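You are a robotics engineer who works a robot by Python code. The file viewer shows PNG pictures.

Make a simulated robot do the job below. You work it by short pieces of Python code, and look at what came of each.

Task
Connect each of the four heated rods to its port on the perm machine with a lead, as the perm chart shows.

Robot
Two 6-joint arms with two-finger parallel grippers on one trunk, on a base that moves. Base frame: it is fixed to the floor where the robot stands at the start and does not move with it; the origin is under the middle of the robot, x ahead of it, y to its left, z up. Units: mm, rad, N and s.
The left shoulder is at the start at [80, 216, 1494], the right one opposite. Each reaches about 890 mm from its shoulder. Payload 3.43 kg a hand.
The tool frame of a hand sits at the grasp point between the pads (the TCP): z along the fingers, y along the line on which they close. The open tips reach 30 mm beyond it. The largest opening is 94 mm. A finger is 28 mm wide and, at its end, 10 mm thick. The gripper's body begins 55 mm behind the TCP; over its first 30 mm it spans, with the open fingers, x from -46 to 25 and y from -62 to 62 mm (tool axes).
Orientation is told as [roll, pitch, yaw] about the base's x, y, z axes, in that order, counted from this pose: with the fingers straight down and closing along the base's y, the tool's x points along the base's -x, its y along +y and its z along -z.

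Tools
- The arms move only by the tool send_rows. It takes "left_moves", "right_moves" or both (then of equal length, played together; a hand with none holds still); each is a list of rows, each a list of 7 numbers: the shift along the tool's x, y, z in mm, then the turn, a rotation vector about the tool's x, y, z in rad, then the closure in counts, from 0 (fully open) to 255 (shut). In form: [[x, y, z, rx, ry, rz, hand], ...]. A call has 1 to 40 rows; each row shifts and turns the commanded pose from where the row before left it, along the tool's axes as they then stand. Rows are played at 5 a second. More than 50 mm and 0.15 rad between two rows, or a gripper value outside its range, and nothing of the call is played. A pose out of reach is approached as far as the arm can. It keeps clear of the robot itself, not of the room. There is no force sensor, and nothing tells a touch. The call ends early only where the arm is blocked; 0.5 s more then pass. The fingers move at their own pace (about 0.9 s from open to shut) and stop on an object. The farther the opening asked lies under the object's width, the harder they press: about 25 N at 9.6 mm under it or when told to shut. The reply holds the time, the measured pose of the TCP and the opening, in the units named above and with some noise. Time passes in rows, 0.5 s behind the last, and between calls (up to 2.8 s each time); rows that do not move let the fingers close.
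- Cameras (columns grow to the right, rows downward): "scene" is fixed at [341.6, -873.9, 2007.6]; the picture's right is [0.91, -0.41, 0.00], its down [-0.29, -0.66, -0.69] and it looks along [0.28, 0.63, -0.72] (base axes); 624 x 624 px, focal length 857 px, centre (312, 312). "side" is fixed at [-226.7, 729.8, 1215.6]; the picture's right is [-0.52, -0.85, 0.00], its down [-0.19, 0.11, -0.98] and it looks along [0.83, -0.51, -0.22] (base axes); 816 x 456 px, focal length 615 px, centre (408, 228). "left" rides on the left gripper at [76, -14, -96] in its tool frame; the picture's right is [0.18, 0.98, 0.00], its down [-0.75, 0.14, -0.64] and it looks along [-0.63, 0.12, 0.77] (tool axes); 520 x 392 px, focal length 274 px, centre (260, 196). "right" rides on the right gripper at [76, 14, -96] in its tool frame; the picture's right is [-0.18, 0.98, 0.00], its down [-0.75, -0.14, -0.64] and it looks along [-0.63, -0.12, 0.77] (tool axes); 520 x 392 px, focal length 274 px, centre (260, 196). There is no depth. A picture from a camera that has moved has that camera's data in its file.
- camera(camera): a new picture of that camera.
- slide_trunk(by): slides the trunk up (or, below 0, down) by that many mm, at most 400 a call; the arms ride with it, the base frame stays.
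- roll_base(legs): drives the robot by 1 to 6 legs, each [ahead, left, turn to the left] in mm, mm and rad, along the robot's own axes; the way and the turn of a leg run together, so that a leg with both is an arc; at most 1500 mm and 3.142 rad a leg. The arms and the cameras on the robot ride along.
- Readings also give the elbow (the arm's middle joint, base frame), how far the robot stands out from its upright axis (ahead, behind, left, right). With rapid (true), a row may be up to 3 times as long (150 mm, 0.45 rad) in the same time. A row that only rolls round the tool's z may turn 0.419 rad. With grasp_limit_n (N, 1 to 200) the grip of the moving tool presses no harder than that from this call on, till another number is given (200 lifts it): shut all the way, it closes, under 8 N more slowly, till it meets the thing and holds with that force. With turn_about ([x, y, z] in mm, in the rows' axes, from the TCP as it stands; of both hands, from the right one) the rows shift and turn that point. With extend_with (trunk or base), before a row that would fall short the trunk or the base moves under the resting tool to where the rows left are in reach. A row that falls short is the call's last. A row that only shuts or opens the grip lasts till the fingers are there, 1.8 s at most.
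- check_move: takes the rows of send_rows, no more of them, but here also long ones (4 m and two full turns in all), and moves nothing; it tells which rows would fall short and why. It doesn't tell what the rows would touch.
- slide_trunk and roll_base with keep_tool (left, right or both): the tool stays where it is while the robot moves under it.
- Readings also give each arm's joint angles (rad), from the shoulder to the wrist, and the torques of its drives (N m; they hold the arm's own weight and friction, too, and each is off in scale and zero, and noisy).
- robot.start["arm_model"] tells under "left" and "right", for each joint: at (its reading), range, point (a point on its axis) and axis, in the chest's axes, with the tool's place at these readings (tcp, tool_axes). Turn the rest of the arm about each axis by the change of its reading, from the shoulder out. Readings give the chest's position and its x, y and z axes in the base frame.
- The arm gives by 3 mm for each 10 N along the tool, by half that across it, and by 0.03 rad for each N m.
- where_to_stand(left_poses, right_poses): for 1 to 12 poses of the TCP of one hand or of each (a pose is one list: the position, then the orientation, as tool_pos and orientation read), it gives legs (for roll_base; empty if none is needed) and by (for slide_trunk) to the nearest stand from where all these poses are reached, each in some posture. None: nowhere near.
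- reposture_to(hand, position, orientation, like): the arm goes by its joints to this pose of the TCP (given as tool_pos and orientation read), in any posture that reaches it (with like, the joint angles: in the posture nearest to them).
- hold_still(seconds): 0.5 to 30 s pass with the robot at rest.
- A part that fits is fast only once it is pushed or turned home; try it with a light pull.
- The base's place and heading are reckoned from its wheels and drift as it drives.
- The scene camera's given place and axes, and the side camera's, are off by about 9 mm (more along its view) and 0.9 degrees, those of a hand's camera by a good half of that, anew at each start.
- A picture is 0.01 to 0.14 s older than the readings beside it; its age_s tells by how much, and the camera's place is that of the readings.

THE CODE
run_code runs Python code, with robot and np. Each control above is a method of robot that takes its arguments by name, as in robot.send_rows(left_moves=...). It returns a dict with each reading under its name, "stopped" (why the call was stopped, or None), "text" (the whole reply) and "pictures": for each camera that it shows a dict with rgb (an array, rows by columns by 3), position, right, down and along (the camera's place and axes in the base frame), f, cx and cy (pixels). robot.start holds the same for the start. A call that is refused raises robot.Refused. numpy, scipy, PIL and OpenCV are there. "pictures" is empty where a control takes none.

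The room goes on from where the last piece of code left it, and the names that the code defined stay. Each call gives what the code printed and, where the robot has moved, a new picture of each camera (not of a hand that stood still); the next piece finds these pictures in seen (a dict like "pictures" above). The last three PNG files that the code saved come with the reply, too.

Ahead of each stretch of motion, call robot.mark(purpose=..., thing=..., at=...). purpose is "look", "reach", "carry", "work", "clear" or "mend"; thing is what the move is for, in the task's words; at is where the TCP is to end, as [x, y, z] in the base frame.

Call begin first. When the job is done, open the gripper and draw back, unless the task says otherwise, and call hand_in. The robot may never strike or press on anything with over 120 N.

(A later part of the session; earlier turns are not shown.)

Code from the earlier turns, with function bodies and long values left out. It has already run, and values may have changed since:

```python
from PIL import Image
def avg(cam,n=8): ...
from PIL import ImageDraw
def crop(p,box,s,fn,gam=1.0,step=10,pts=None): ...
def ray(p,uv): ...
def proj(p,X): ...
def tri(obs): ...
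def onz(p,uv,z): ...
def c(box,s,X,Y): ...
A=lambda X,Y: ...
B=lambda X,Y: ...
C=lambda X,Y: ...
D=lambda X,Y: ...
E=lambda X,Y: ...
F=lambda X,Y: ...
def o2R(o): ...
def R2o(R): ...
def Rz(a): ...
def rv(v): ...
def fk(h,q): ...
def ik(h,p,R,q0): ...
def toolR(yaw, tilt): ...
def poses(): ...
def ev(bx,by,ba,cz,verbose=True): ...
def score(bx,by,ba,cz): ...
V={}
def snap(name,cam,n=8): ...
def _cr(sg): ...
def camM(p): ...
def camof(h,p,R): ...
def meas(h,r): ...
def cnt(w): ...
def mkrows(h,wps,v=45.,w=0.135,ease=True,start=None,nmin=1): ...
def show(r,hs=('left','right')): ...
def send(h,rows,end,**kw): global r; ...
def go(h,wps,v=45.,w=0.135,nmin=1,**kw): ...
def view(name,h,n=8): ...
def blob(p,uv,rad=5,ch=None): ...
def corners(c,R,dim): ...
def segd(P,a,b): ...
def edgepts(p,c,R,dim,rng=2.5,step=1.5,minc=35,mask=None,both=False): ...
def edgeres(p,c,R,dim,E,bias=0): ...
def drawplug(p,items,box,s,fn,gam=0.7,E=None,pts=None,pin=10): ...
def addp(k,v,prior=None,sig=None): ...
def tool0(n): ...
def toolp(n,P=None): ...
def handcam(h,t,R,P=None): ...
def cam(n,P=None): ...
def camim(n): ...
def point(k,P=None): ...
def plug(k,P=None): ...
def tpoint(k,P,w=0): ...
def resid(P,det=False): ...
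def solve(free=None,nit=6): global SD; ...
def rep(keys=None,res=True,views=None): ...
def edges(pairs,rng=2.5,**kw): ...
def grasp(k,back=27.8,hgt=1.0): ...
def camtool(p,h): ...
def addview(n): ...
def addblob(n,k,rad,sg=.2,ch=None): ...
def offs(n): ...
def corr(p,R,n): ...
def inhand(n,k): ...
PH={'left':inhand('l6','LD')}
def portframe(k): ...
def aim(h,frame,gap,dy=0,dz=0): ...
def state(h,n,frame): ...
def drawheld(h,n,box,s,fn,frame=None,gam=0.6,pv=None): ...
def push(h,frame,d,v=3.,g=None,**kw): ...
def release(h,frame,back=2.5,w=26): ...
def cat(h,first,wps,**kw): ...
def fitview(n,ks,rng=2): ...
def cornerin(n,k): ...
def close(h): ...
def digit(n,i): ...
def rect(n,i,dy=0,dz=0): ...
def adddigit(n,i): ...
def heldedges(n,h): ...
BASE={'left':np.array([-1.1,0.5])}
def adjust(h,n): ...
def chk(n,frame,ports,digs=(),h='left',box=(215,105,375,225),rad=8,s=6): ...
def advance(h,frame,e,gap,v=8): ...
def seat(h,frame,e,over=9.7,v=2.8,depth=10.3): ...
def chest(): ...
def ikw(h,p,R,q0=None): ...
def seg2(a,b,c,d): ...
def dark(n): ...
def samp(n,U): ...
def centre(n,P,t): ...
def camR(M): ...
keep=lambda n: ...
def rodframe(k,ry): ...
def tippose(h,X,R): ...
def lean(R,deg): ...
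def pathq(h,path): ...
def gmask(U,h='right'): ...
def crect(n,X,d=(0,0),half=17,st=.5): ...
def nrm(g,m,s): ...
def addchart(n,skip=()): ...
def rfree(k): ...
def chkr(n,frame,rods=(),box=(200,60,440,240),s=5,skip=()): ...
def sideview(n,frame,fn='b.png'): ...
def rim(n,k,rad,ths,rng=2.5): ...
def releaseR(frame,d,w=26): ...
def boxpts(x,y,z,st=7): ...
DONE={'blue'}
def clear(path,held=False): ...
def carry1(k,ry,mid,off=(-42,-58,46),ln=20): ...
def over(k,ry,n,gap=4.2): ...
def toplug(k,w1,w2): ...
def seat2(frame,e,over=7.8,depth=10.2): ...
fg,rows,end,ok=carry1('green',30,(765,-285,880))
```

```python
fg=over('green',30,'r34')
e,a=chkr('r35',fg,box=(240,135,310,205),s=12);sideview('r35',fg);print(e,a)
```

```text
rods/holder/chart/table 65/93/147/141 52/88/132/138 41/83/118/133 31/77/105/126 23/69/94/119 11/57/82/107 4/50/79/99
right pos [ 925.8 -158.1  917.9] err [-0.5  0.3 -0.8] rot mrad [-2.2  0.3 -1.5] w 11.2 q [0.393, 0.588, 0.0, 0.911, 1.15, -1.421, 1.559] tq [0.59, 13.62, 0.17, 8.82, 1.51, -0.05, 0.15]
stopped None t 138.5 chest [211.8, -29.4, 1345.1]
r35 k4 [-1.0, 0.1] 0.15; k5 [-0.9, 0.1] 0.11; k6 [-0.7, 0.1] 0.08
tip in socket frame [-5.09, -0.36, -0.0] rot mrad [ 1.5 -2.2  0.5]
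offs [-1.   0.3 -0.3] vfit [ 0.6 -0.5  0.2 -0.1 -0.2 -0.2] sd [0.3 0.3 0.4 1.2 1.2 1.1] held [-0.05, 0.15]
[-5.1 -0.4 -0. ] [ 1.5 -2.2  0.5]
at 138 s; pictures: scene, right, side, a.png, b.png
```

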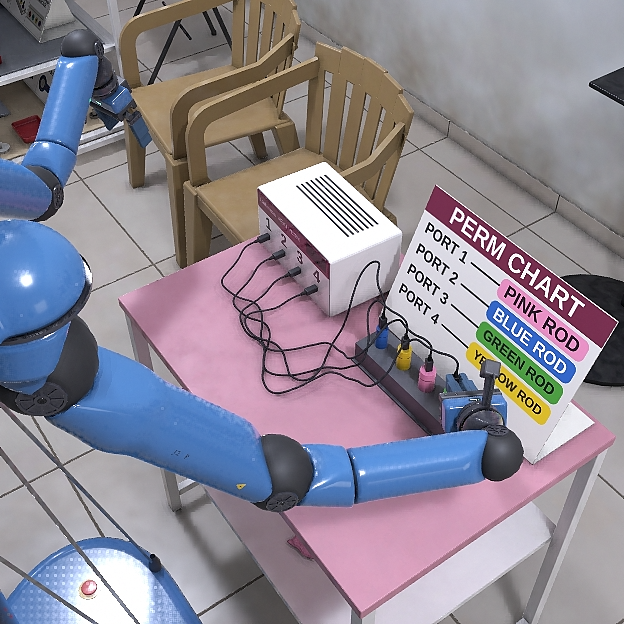

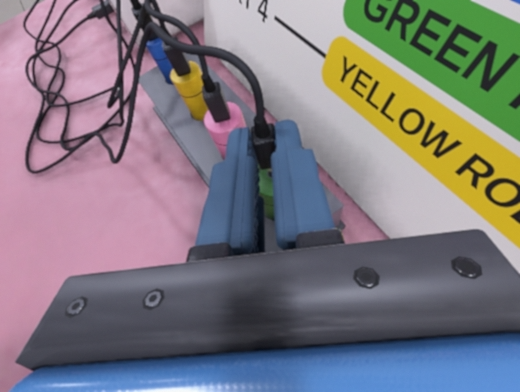

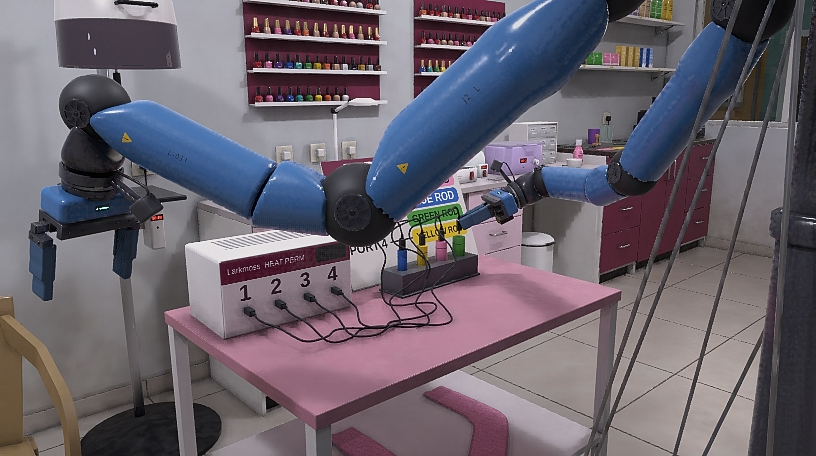

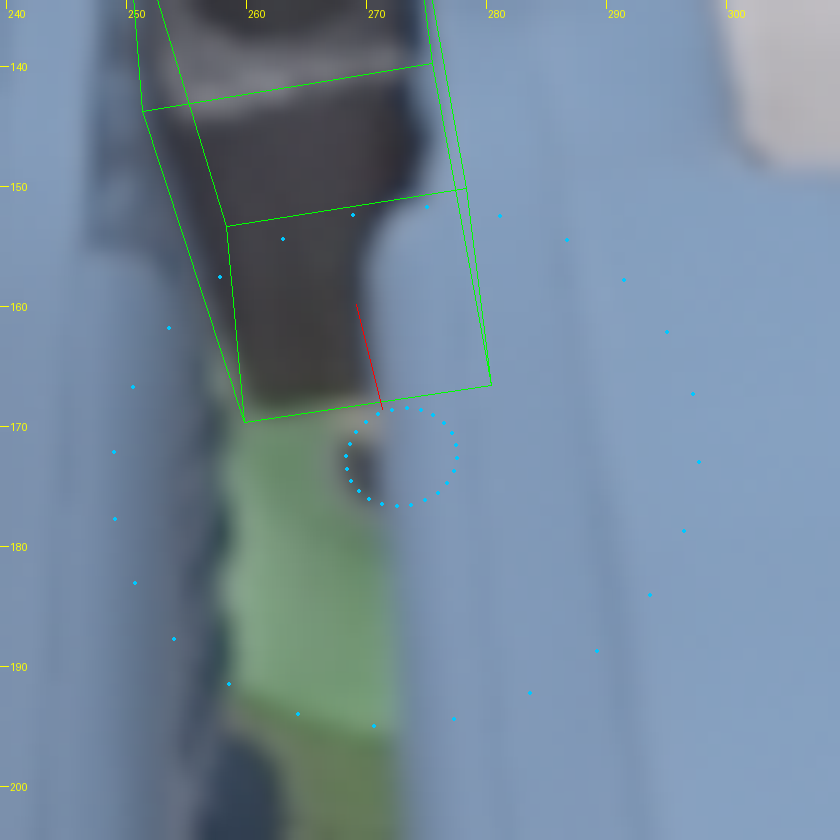

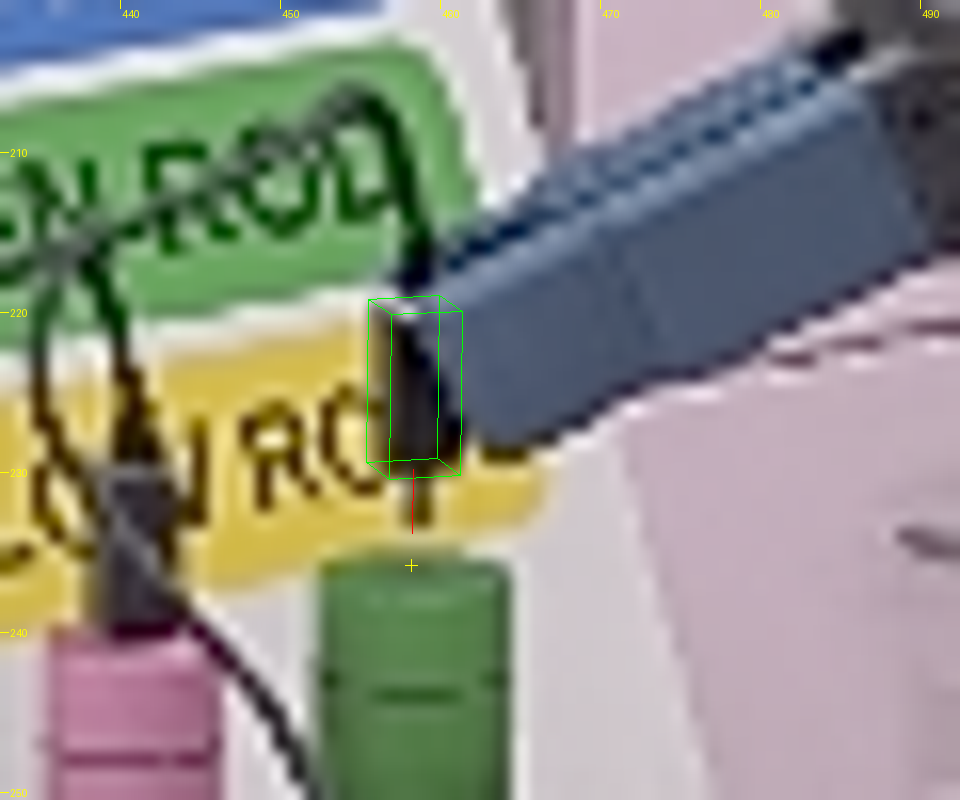

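```python
ec=e+np.array([-0.3,0.3,0.2])
robot.mark(purpose="work",thing="press port 3's lead into the green rod",at=aim('right',fg,-10)[0].round(0).tolist())
seat2(fg,ec)
e2,a2=chkr('r36',fg,box=(240,135,310,205),s=12);sideview('r36',fg);print(e2,a2)
```

```text
right pos [ 927.8 -158.5  902.5] err [ 1.4 -0.3  7.2] rot mrad [12.5 -9.3  5.4] w 11.2 q [0.396, 0.618, 0.0, 0.791, 1.183, -1.389, 1.466] tq [0.65, 7.68, 0.47, 2.53, -2.39, 0.18, -0.07]
stopped None t 140.6 chest [207.9, -28.7, 1343.7]
r36 k4 [-0.3, 0.8] 0.14; k5 [-0.3, 0.9] 0.09; k6 [-0.3, 0.9] 0.08
tip in socket frame [10.6, 0.3, -0.05] rot mrad [-3.2 16.1  5.1]
offs [-8.2  0.9  0.5] vfit [-0.2 -0.3  0.   0.1  0.1 -0.2] sd [0.3 0.2 0.3 1.1 1.2 1.1] held [0.1, -0.05]
[10.6  0.3 -0.1] [-3.2 16.1  5.1]
at 141 s; pictures: scene, right, side, a.png, b.png
```

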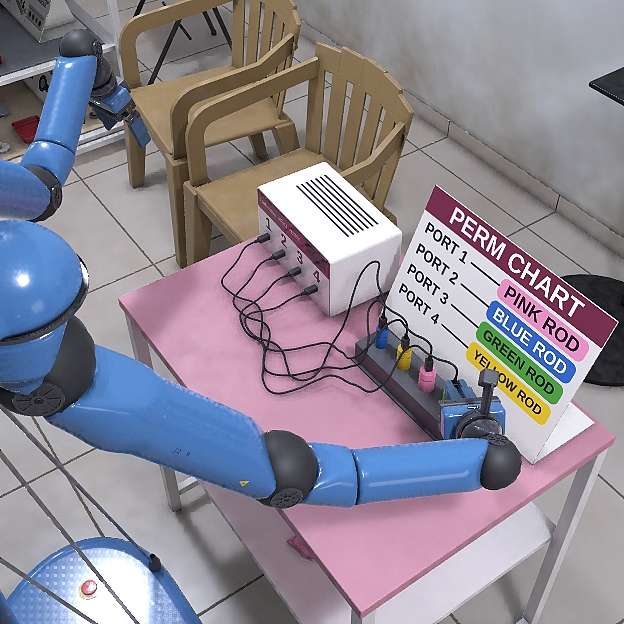

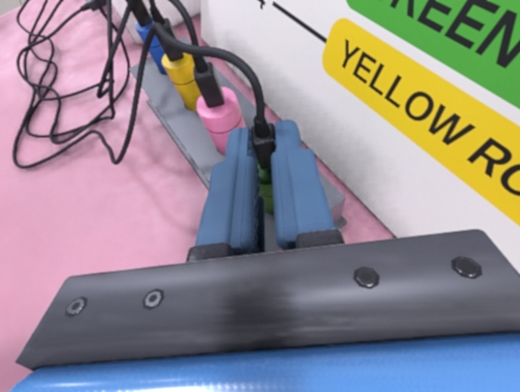

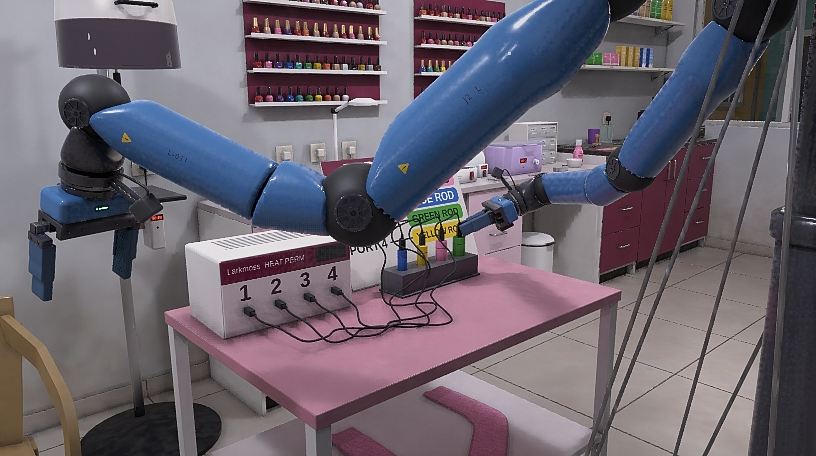

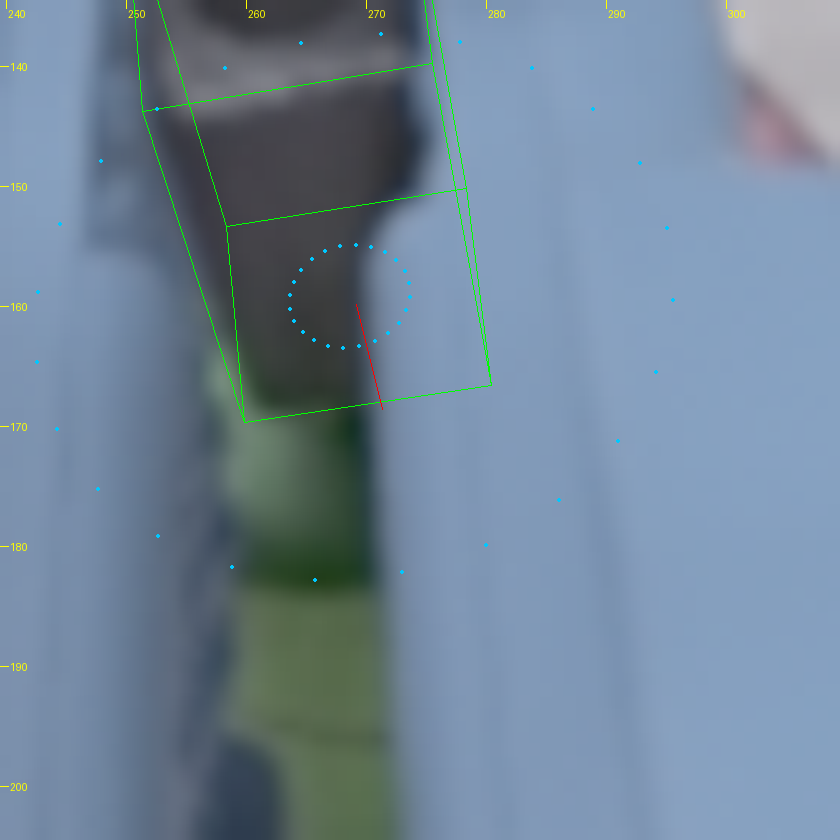

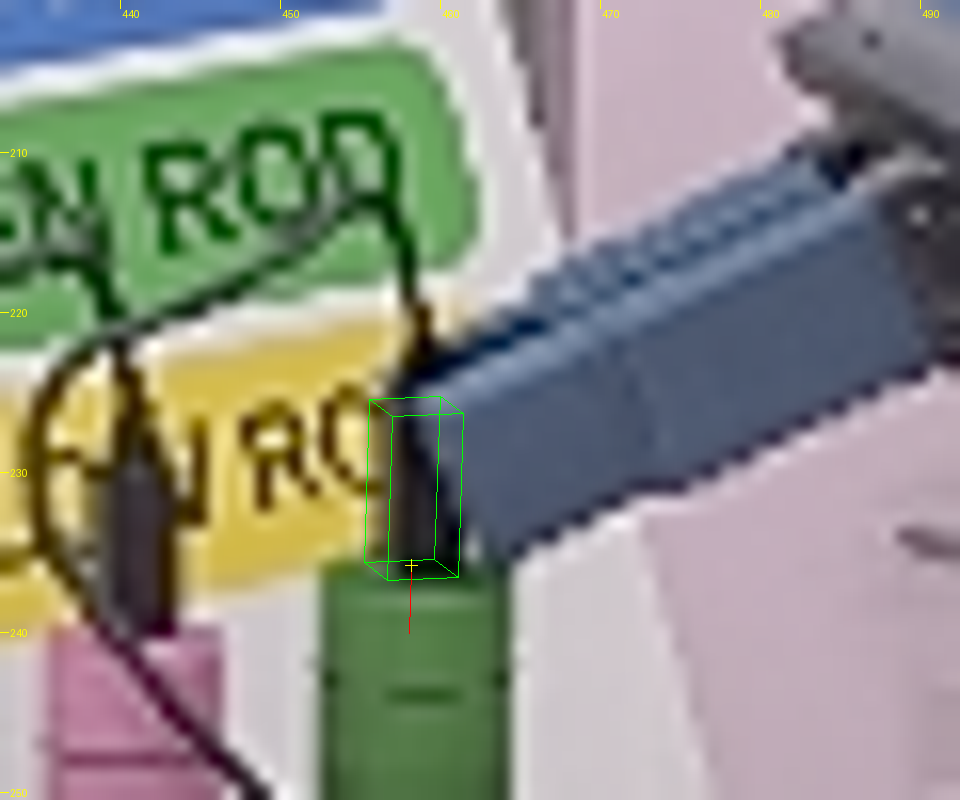

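```python
robot.mark(purpose="work",thing="light pull on the plug in the green rod",at=aim('right',fg,-8)[0].round(0).tolist())
push('right',fg,[-10.5,0,0],v=3)
e3,a3=chkr('r37',fg,box=(240,135,310,205),s=12);sideview('r37',fg);print(e3,a3)
```

```text
right pos [ 927.5 -158.7  905. ] err [ 1.1 -0.5 -0.8] rot mrad [-4.7  2.1 -2.7] w 11.2 q [0.393, 0.602, 0.0, 0.841, 1.157, -1.398, 1.51] tq [-0.16, 14.36, 0.29, 8.82, 1.76, -0.09, 0.04]
stopped None t 142.0 chest [211.8, -28.0, 1344.4]
r37 k4 [0.3, 0.7] 0.13; k5 [0.4, 0.7] 0.09; k6 [0.5, 0.7] 0.07
tip in socket frame [8.61, 0.01, 0.29] rot mrad [ 2.6 -4.9 -1.1]
offs [-0.3  0.6  0.1] vfit [-0.1  0.4  0.  -0.  -0.   0.2] sd [0.3 0.2 0.3 1.2 1.2 1.1] held [0.15, 0.0]
[8.6 0.  0.3] [ 2.6 -4.9 -1.1]
at 142 s; pictures: scene, side, a.png, b.png
```

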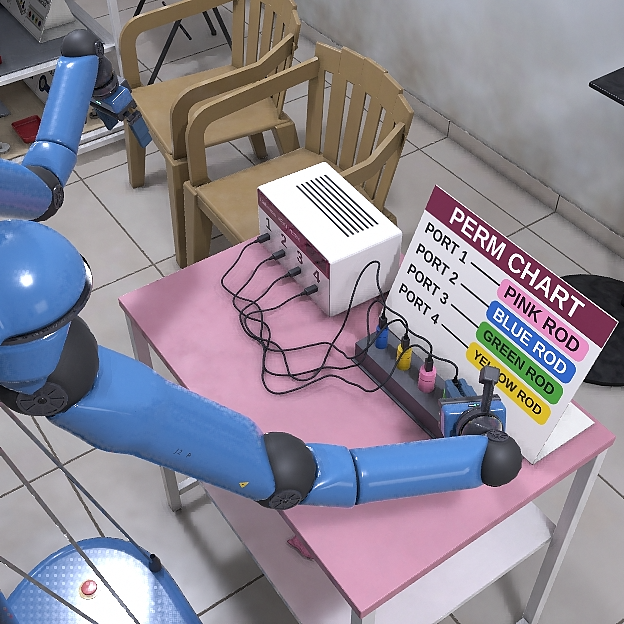

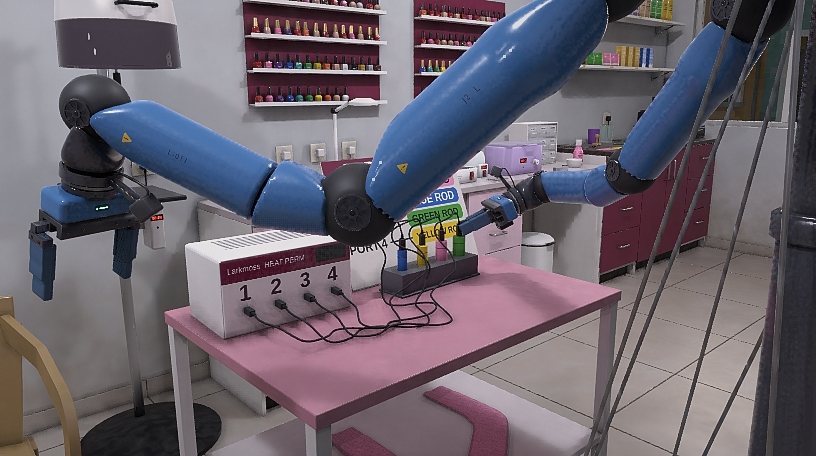

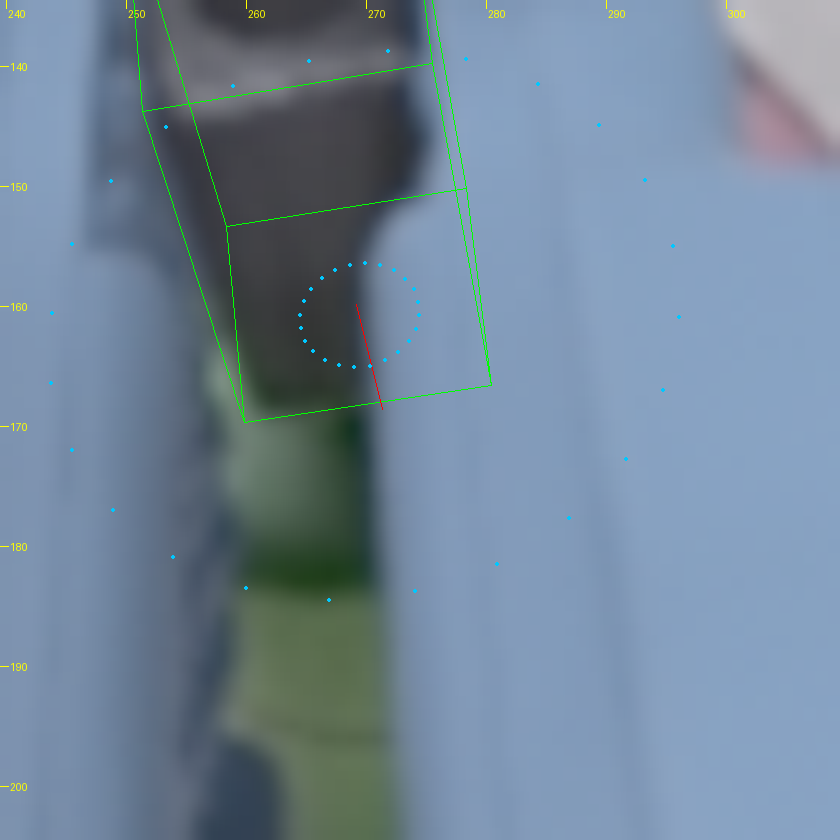

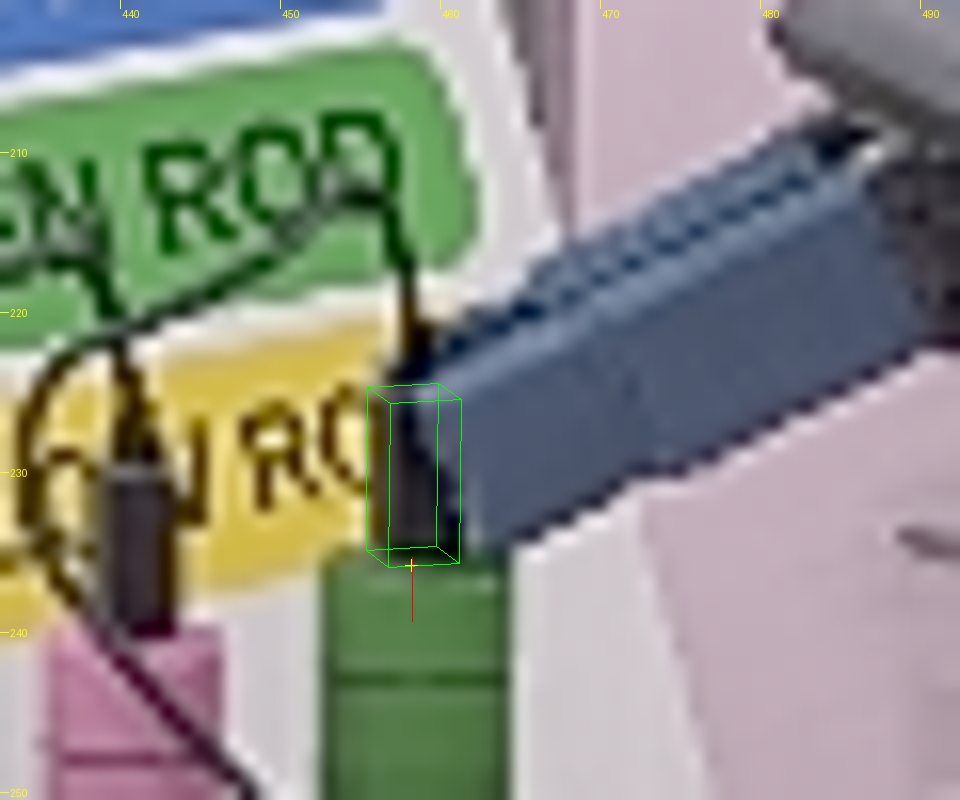

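```python
f=releaseR(fg,[2.2,0,0]);p,R,_=f[1]
print(p,R[:,2])
w1=(p-R[:,2]*45+[0,0,5],R,None)
w2=(p-R[:,2]*170+[-25,0,30],R,0)
r2,end2,path=mkrows('right',[w1,w2],v=26,start=f[1]);clear(path,True);pathq('right',path)
rows=f[0]+r2
print(np.round(rows,2).tolist(),end2[0])
print(robot.check_move(right_moves=rows)['text'])
```

```text
[ 926.4 -158.2  903.6] [ 0.3  0.9 -0.4]
rods/holder/chart/table 0/40/80/90 17/52/94/102 41/65/109/114 65/81/124/127 89/99/141/139 113/120/158/152 137/141/175/165 161/164/194/177 174/175/204/184
0.87/-1.43 0.94/-1.48 1.01/-1.54 1.07/-1.59 1.13/-1.65 1.18/-1.70 1.24/-1.75 1.29/-1.80 1.31/-1.83
[[-2.01, 0.0, 0.9, 0.0, 0.0, 0.0, 255.0], [0.0, 0.0, 0.0, 0.0, 0.0, 0.0, 255.0], [0.0, 0.0, 0.0, 0.0, 0.0, 0.0, 184.0], [1.06, 0.39, -12.08, -0.0, -0.0, 0.0, 184.0], [2.3, 0.04, -24.08, 0.0, 0.0, 0.0, 184.0], [2.7, -1.27, -23.78, 0.0, 0.0, 0.0, 167.0], [2.86, -2.13, -23.74, 0.0, 0.0, 0.0, 137.0], [3.0, -2.95, -23.72, 0.0, 0.0, 0.0, 107.0], [3.17, -3.84, -23.67, 0.0, 0.0, 0.0, 76.0], [3.37, -4.78, -23.58, 0.0, 0.0, 0.0, 46.0], [3.61, -5.79, -23.46, 0.0, 0.0, 0.0, 15.0], [1.91, -3.29, -11.67, 0.0, 0.0, 0.0, 0.0]] [ 850.6 -304.6 1003.5]
every row is in reach
at 142 s; pictures: scene, side
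```

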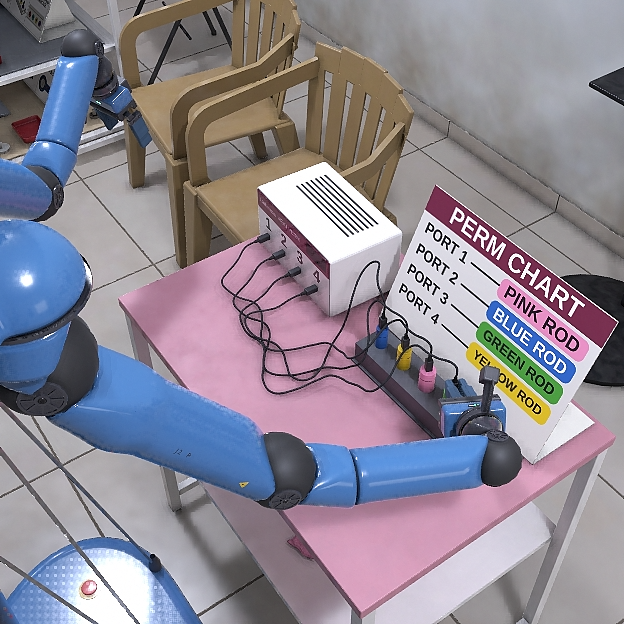

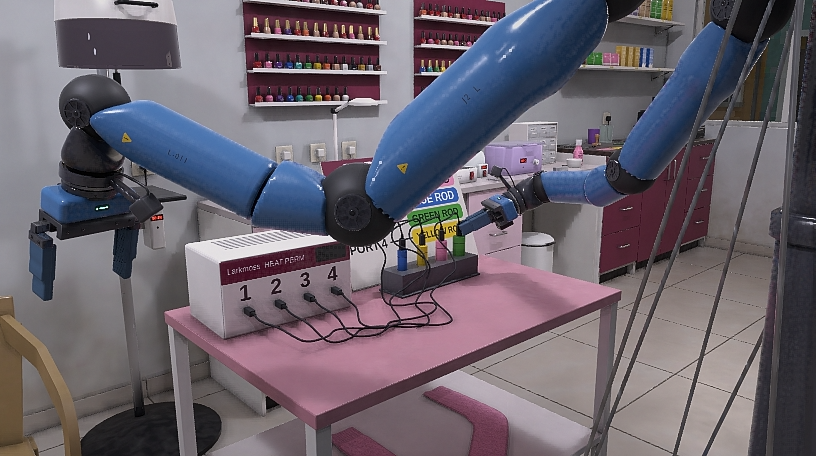

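```python
robot.mark(purpose="clear",thing="the plug in the green rod",at=end2[0].round(0).tolist())
send('right',rows,end2);DONE.add('green')
view('r38','right')
snap('sF','side',6);snap('cF','scene',6)
crop(V['sF'],(370,195,480,300),8,'a.png',0.8);crop(V['sF'],(225,265,365,350),7,'b.png',0.8);crop(V['cF'],(210,215,480,440),4,'c.png',0.8)
```

```text
right pos [ 850.8 -305.5 1002.9] err [ 0.2 -0.9 -0.6] rot mrad [-2.3 -3.1  2.2] w 93.5 q [0.7, 0.511, 0.0, 1.304, 1.187, -1.829, 1.723] tq [-0.41, 12.95, 0.05, 7.45, 1.64, 0.02, -0.03]
stopped None t 145.1 chest [211.6, -28.1, 1344.5]
at 145 s; pictures: scene, right, side, a.png, b.png, c.png
```

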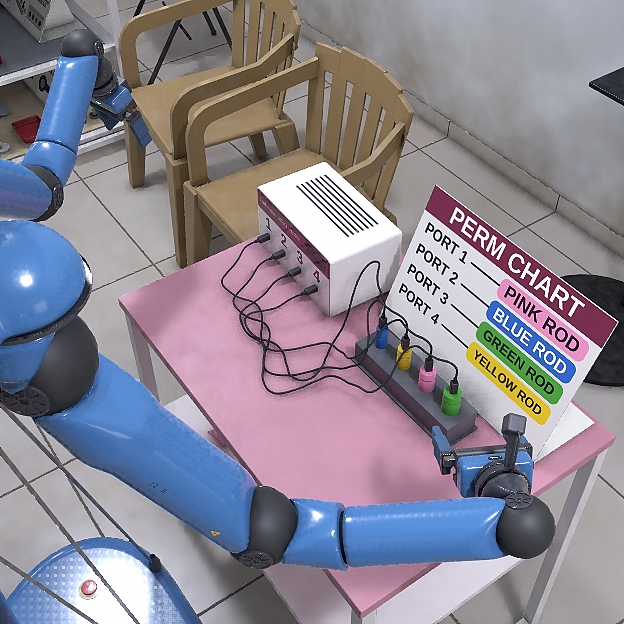

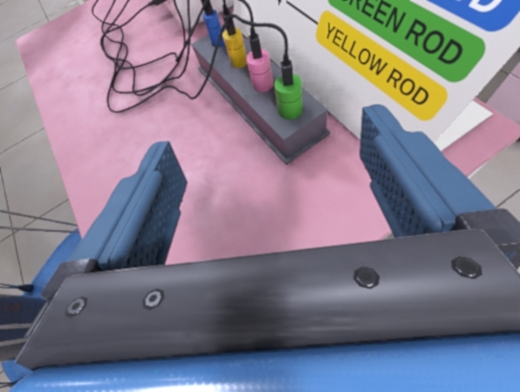

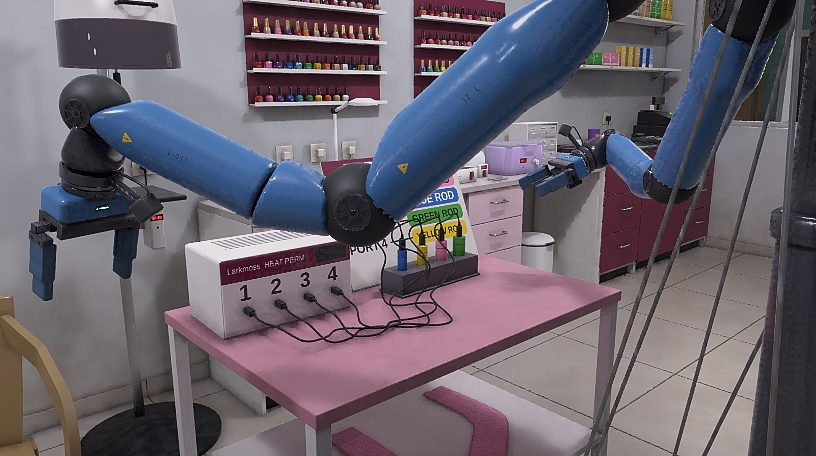

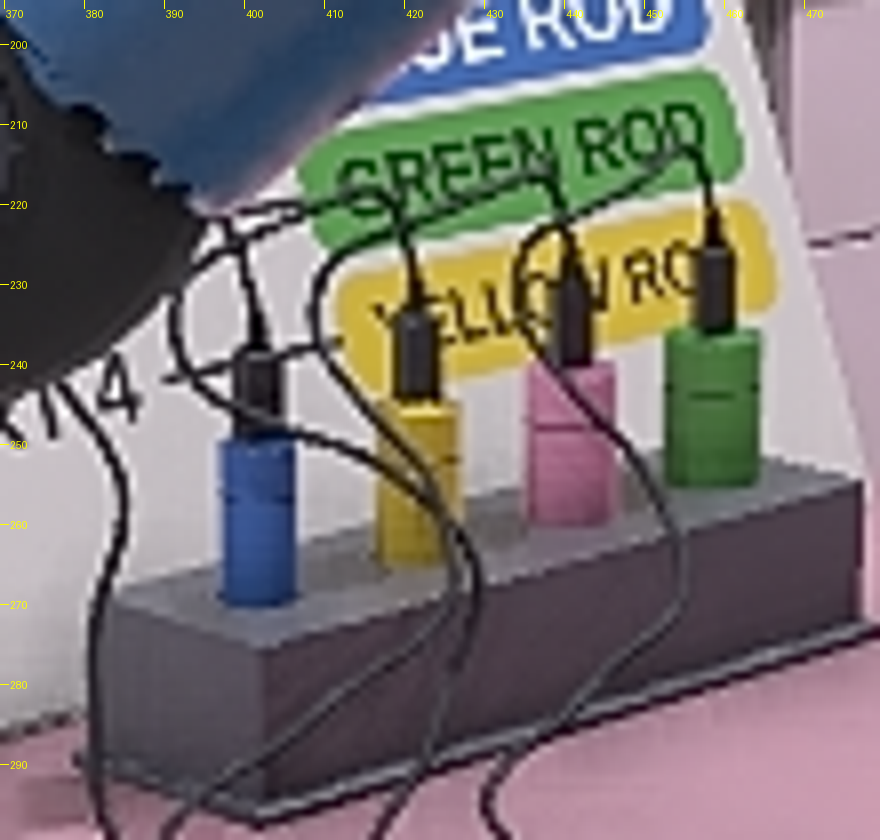

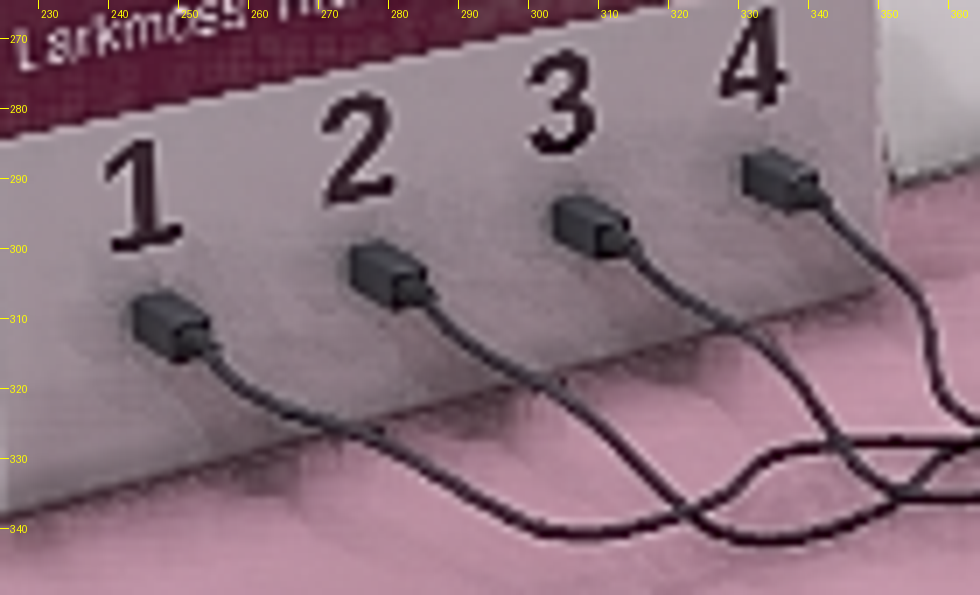

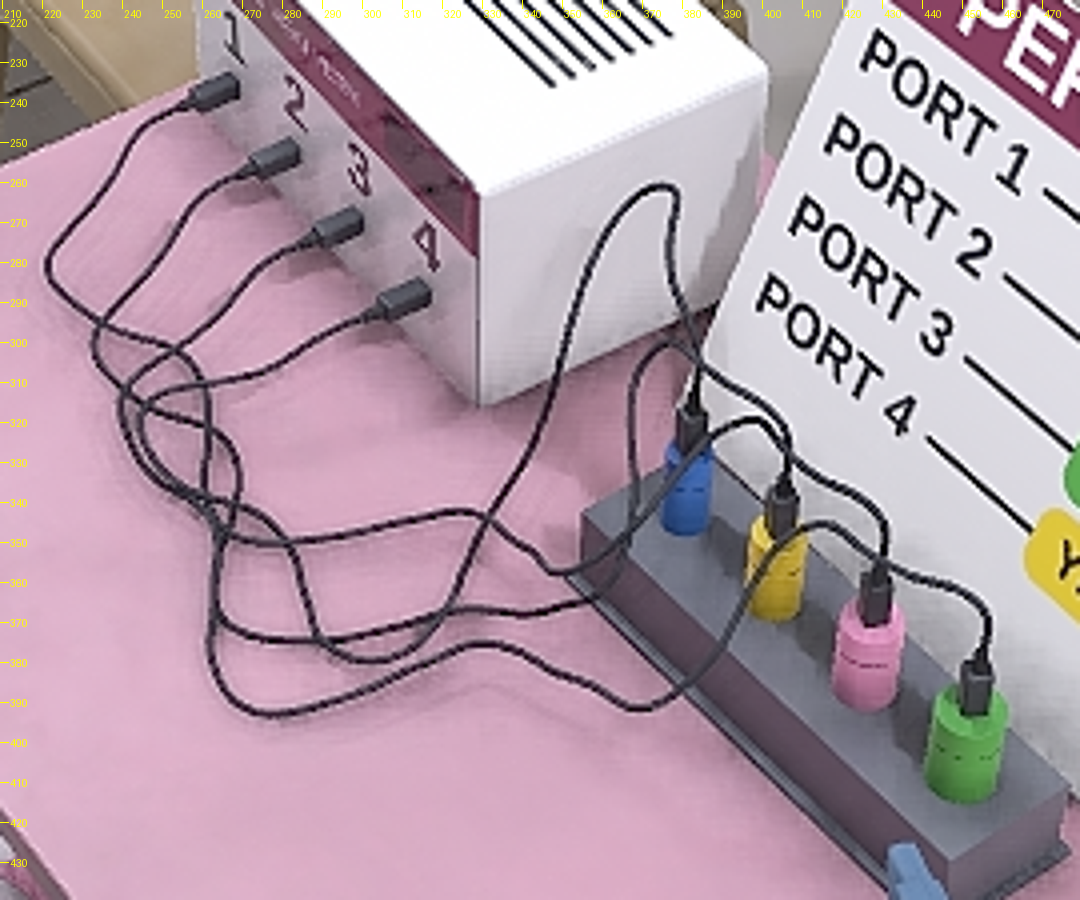

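```python
S=robot.start['pictures']
crop(S['scene'],(110,150,630,624),2,'a.png',0.9)
crop(V['cF'],(215,280,335,400),9,'b.png',0.9)
crop(V['sF'],(270,285,470,355),6,'c.png',0.9)
```

```text
at 145 s; pictures: a.png, b.png, c.png
```

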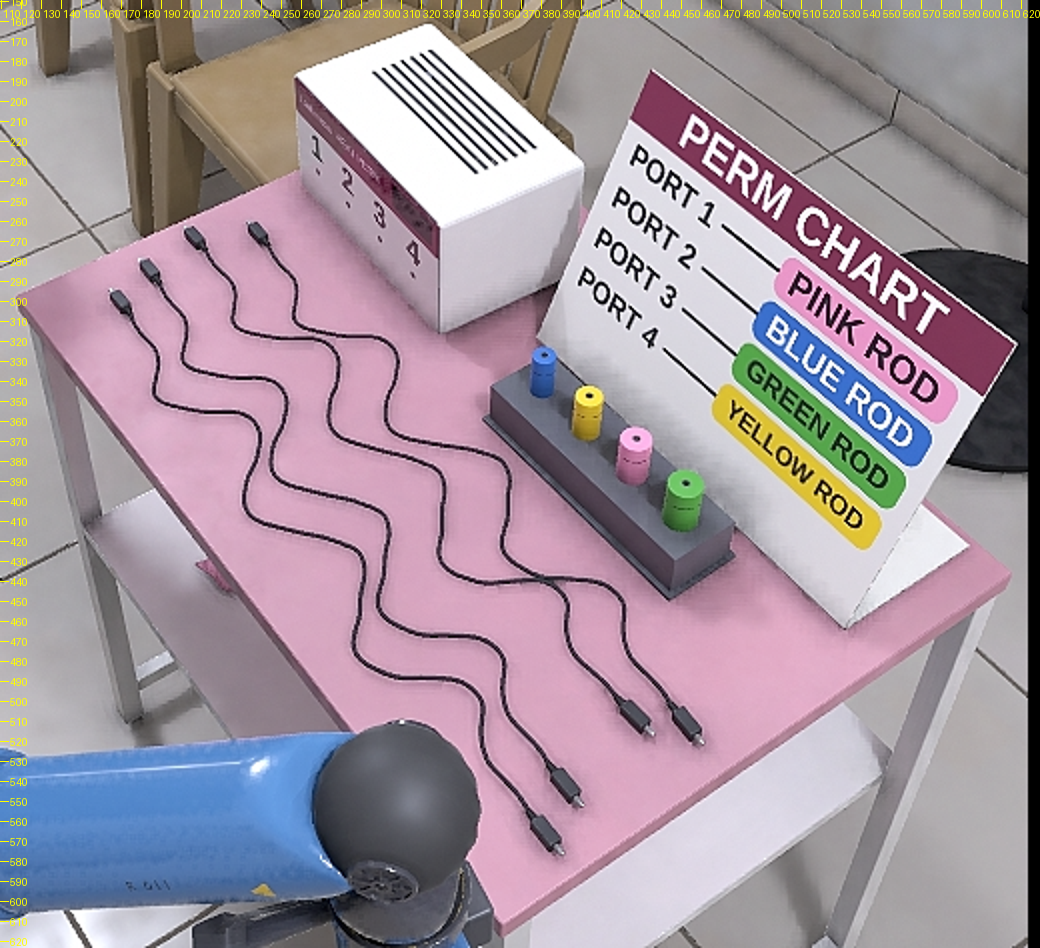

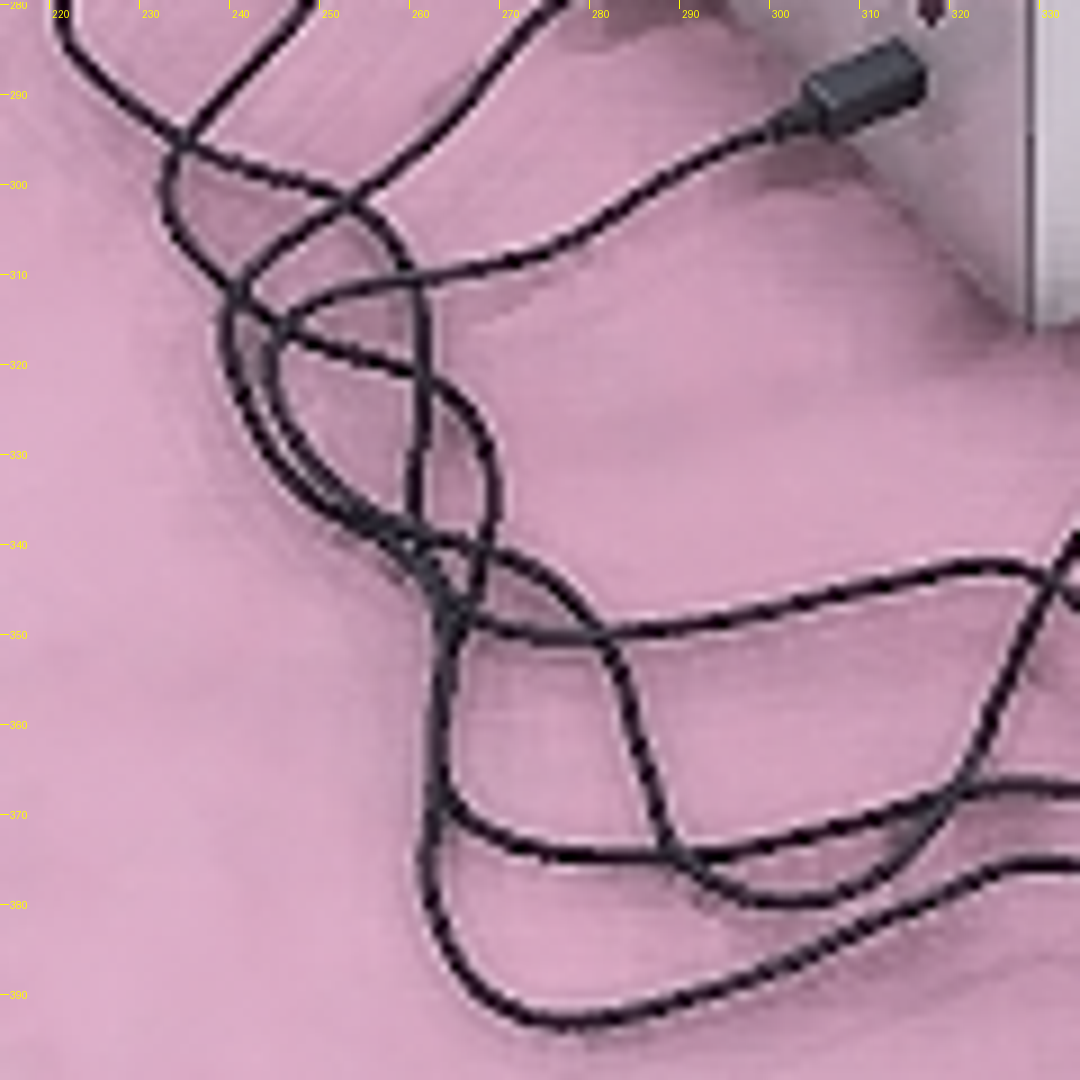

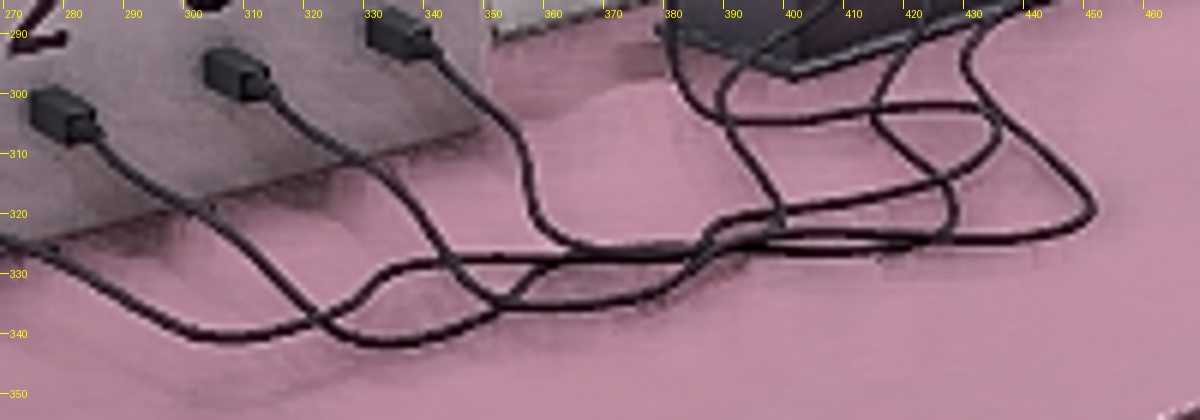

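```python
print([(k,np.asarray(v['rgb']).shape[:2]) for k,v in V.items()])
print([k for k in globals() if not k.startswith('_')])
```

```text
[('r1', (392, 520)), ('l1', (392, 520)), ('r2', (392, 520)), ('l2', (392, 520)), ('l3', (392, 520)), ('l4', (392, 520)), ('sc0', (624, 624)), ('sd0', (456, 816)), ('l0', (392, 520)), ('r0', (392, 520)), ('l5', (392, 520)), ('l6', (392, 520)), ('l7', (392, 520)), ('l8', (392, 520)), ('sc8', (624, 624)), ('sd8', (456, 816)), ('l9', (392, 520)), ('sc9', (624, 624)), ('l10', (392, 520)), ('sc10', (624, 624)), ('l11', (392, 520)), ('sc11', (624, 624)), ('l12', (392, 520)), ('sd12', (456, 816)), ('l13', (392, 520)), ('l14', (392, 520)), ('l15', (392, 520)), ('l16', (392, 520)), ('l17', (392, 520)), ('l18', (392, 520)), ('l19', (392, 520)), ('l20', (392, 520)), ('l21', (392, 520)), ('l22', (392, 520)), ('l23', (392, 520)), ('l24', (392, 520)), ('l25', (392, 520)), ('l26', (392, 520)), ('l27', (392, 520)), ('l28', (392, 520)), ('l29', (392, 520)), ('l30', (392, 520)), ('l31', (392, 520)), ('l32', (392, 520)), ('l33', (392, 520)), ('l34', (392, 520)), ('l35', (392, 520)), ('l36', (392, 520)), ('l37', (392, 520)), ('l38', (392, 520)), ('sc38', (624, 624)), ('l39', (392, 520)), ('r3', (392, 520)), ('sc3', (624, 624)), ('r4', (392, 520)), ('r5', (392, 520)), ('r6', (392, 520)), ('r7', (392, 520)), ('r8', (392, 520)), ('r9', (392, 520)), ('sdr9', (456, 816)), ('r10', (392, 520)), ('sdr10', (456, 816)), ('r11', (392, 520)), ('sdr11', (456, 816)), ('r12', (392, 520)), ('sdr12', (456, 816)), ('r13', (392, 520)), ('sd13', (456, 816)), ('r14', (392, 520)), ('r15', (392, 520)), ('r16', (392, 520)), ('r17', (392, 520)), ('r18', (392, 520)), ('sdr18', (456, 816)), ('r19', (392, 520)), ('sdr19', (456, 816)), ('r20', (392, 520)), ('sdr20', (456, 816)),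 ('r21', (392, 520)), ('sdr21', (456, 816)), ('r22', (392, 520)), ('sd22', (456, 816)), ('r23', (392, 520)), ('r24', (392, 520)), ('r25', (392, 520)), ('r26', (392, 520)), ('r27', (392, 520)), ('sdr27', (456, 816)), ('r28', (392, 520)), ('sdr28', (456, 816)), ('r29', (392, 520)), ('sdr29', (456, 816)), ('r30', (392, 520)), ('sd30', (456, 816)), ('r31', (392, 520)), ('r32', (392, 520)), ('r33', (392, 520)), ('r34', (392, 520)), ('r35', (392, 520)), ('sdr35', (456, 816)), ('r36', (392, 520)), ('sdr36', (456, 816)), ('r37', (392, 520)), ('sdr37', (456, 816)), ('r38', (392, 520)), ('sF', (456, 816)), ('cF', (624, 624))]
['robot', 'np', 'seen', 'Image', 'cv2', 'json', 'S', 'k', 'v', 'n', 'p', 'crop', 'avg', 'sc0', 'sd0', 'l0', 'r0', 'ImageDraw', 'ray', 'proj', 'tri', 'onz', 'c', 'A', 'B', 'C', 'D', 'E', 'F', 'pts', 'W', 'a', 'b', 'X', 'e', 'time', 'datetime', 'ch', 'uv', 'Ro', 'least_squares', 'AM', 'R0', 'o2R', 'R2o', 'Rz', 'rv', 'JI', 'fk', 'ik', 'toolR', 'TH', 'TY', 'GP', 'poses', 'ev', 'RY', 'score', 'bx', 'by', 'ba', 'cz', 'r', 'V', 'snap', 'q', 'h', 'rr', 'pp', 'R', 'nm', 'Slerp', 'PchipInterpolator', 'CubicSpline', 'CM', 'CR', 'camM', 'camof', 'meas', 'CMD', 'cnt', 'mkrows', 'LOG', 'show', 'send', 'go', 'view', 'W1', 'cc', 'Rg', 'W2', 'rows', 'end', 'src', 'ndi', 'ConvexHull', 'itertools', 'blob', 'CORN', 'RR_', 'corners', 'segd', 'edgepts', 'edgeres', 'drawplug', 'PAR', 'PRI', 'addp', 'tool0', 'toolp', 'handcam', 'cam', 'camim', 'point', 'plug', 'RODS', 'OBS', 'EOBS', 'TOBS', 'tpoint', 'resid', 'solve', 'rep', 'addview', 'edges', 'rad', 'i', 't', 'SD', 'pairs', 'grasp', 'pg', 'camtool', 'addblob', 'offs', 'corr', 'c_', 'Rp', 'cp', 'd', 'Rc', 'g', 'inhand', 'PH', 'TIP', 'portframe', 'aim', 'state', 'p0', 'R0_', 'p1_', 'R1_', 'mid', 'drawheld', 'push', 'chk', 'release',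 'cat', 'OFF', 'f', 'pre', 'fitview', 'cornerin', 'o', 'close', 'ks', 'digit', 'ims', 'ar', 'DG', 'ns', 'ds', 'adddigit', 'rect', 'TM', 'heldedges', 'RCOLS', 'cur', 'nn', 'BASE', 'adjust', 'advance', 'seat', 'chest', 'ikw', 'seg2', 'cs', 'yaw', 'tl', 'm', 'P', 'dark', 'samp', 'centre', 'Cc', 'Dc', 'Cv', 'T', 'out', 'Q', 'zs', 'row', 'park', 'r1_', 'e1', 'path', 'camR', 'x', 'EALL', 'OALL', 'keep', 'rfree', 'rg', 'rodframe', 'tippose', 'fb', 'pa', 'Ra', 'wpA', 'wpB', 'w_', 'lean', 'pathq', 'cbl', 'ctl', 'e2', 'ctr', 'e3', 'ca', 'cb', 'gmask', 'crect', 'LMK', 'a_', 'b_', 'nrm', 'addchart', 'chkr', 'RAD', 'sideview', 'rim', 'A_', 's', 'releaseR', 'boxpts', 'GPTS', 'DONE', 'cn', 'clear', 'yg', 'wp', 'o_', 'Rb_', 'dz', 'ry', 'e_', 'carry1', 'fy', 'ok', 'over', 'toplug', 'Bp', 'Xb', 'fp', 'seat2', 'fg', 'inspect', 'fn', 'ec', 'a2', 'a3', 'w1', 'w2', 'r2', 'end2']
at 145 s; pictures: none, as the robot has not moved
```

```python
def tile(ns,box,s,fn,cols=2):
    ims=[]
    for n in ns:
        im=Image.fromarray(np.asarray(V[n]['rgb']).clip(0,255).astype('uint8')).crop(box);im=im.resize((im.width*s,im.height*s),Image.BICUBIC)
        ImageDraw.Draw(im).text((5,5),n,fill=(255,255,0));ims.append(im)
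    w,h=ims[0].size;o=Image.new('RGB',(w*cols,h*((len(ims)+cols-1)//cols)))
    for i,im in enumerate(ims):o.paste(im,((i%cols)*w,(i//cols)*h))
    o.save(fn)
tile(['sc8','sc11'],(130,200,480,600),2,'a.png')
crop(V['sc38'],(150,215,480,600),3,'b.png',0.9)
crop(V['sc3'],(150,215,480,600),3,'c.png',0.9)
```

```text
at 145 s; pictures: a.png, b.png, c.png
```

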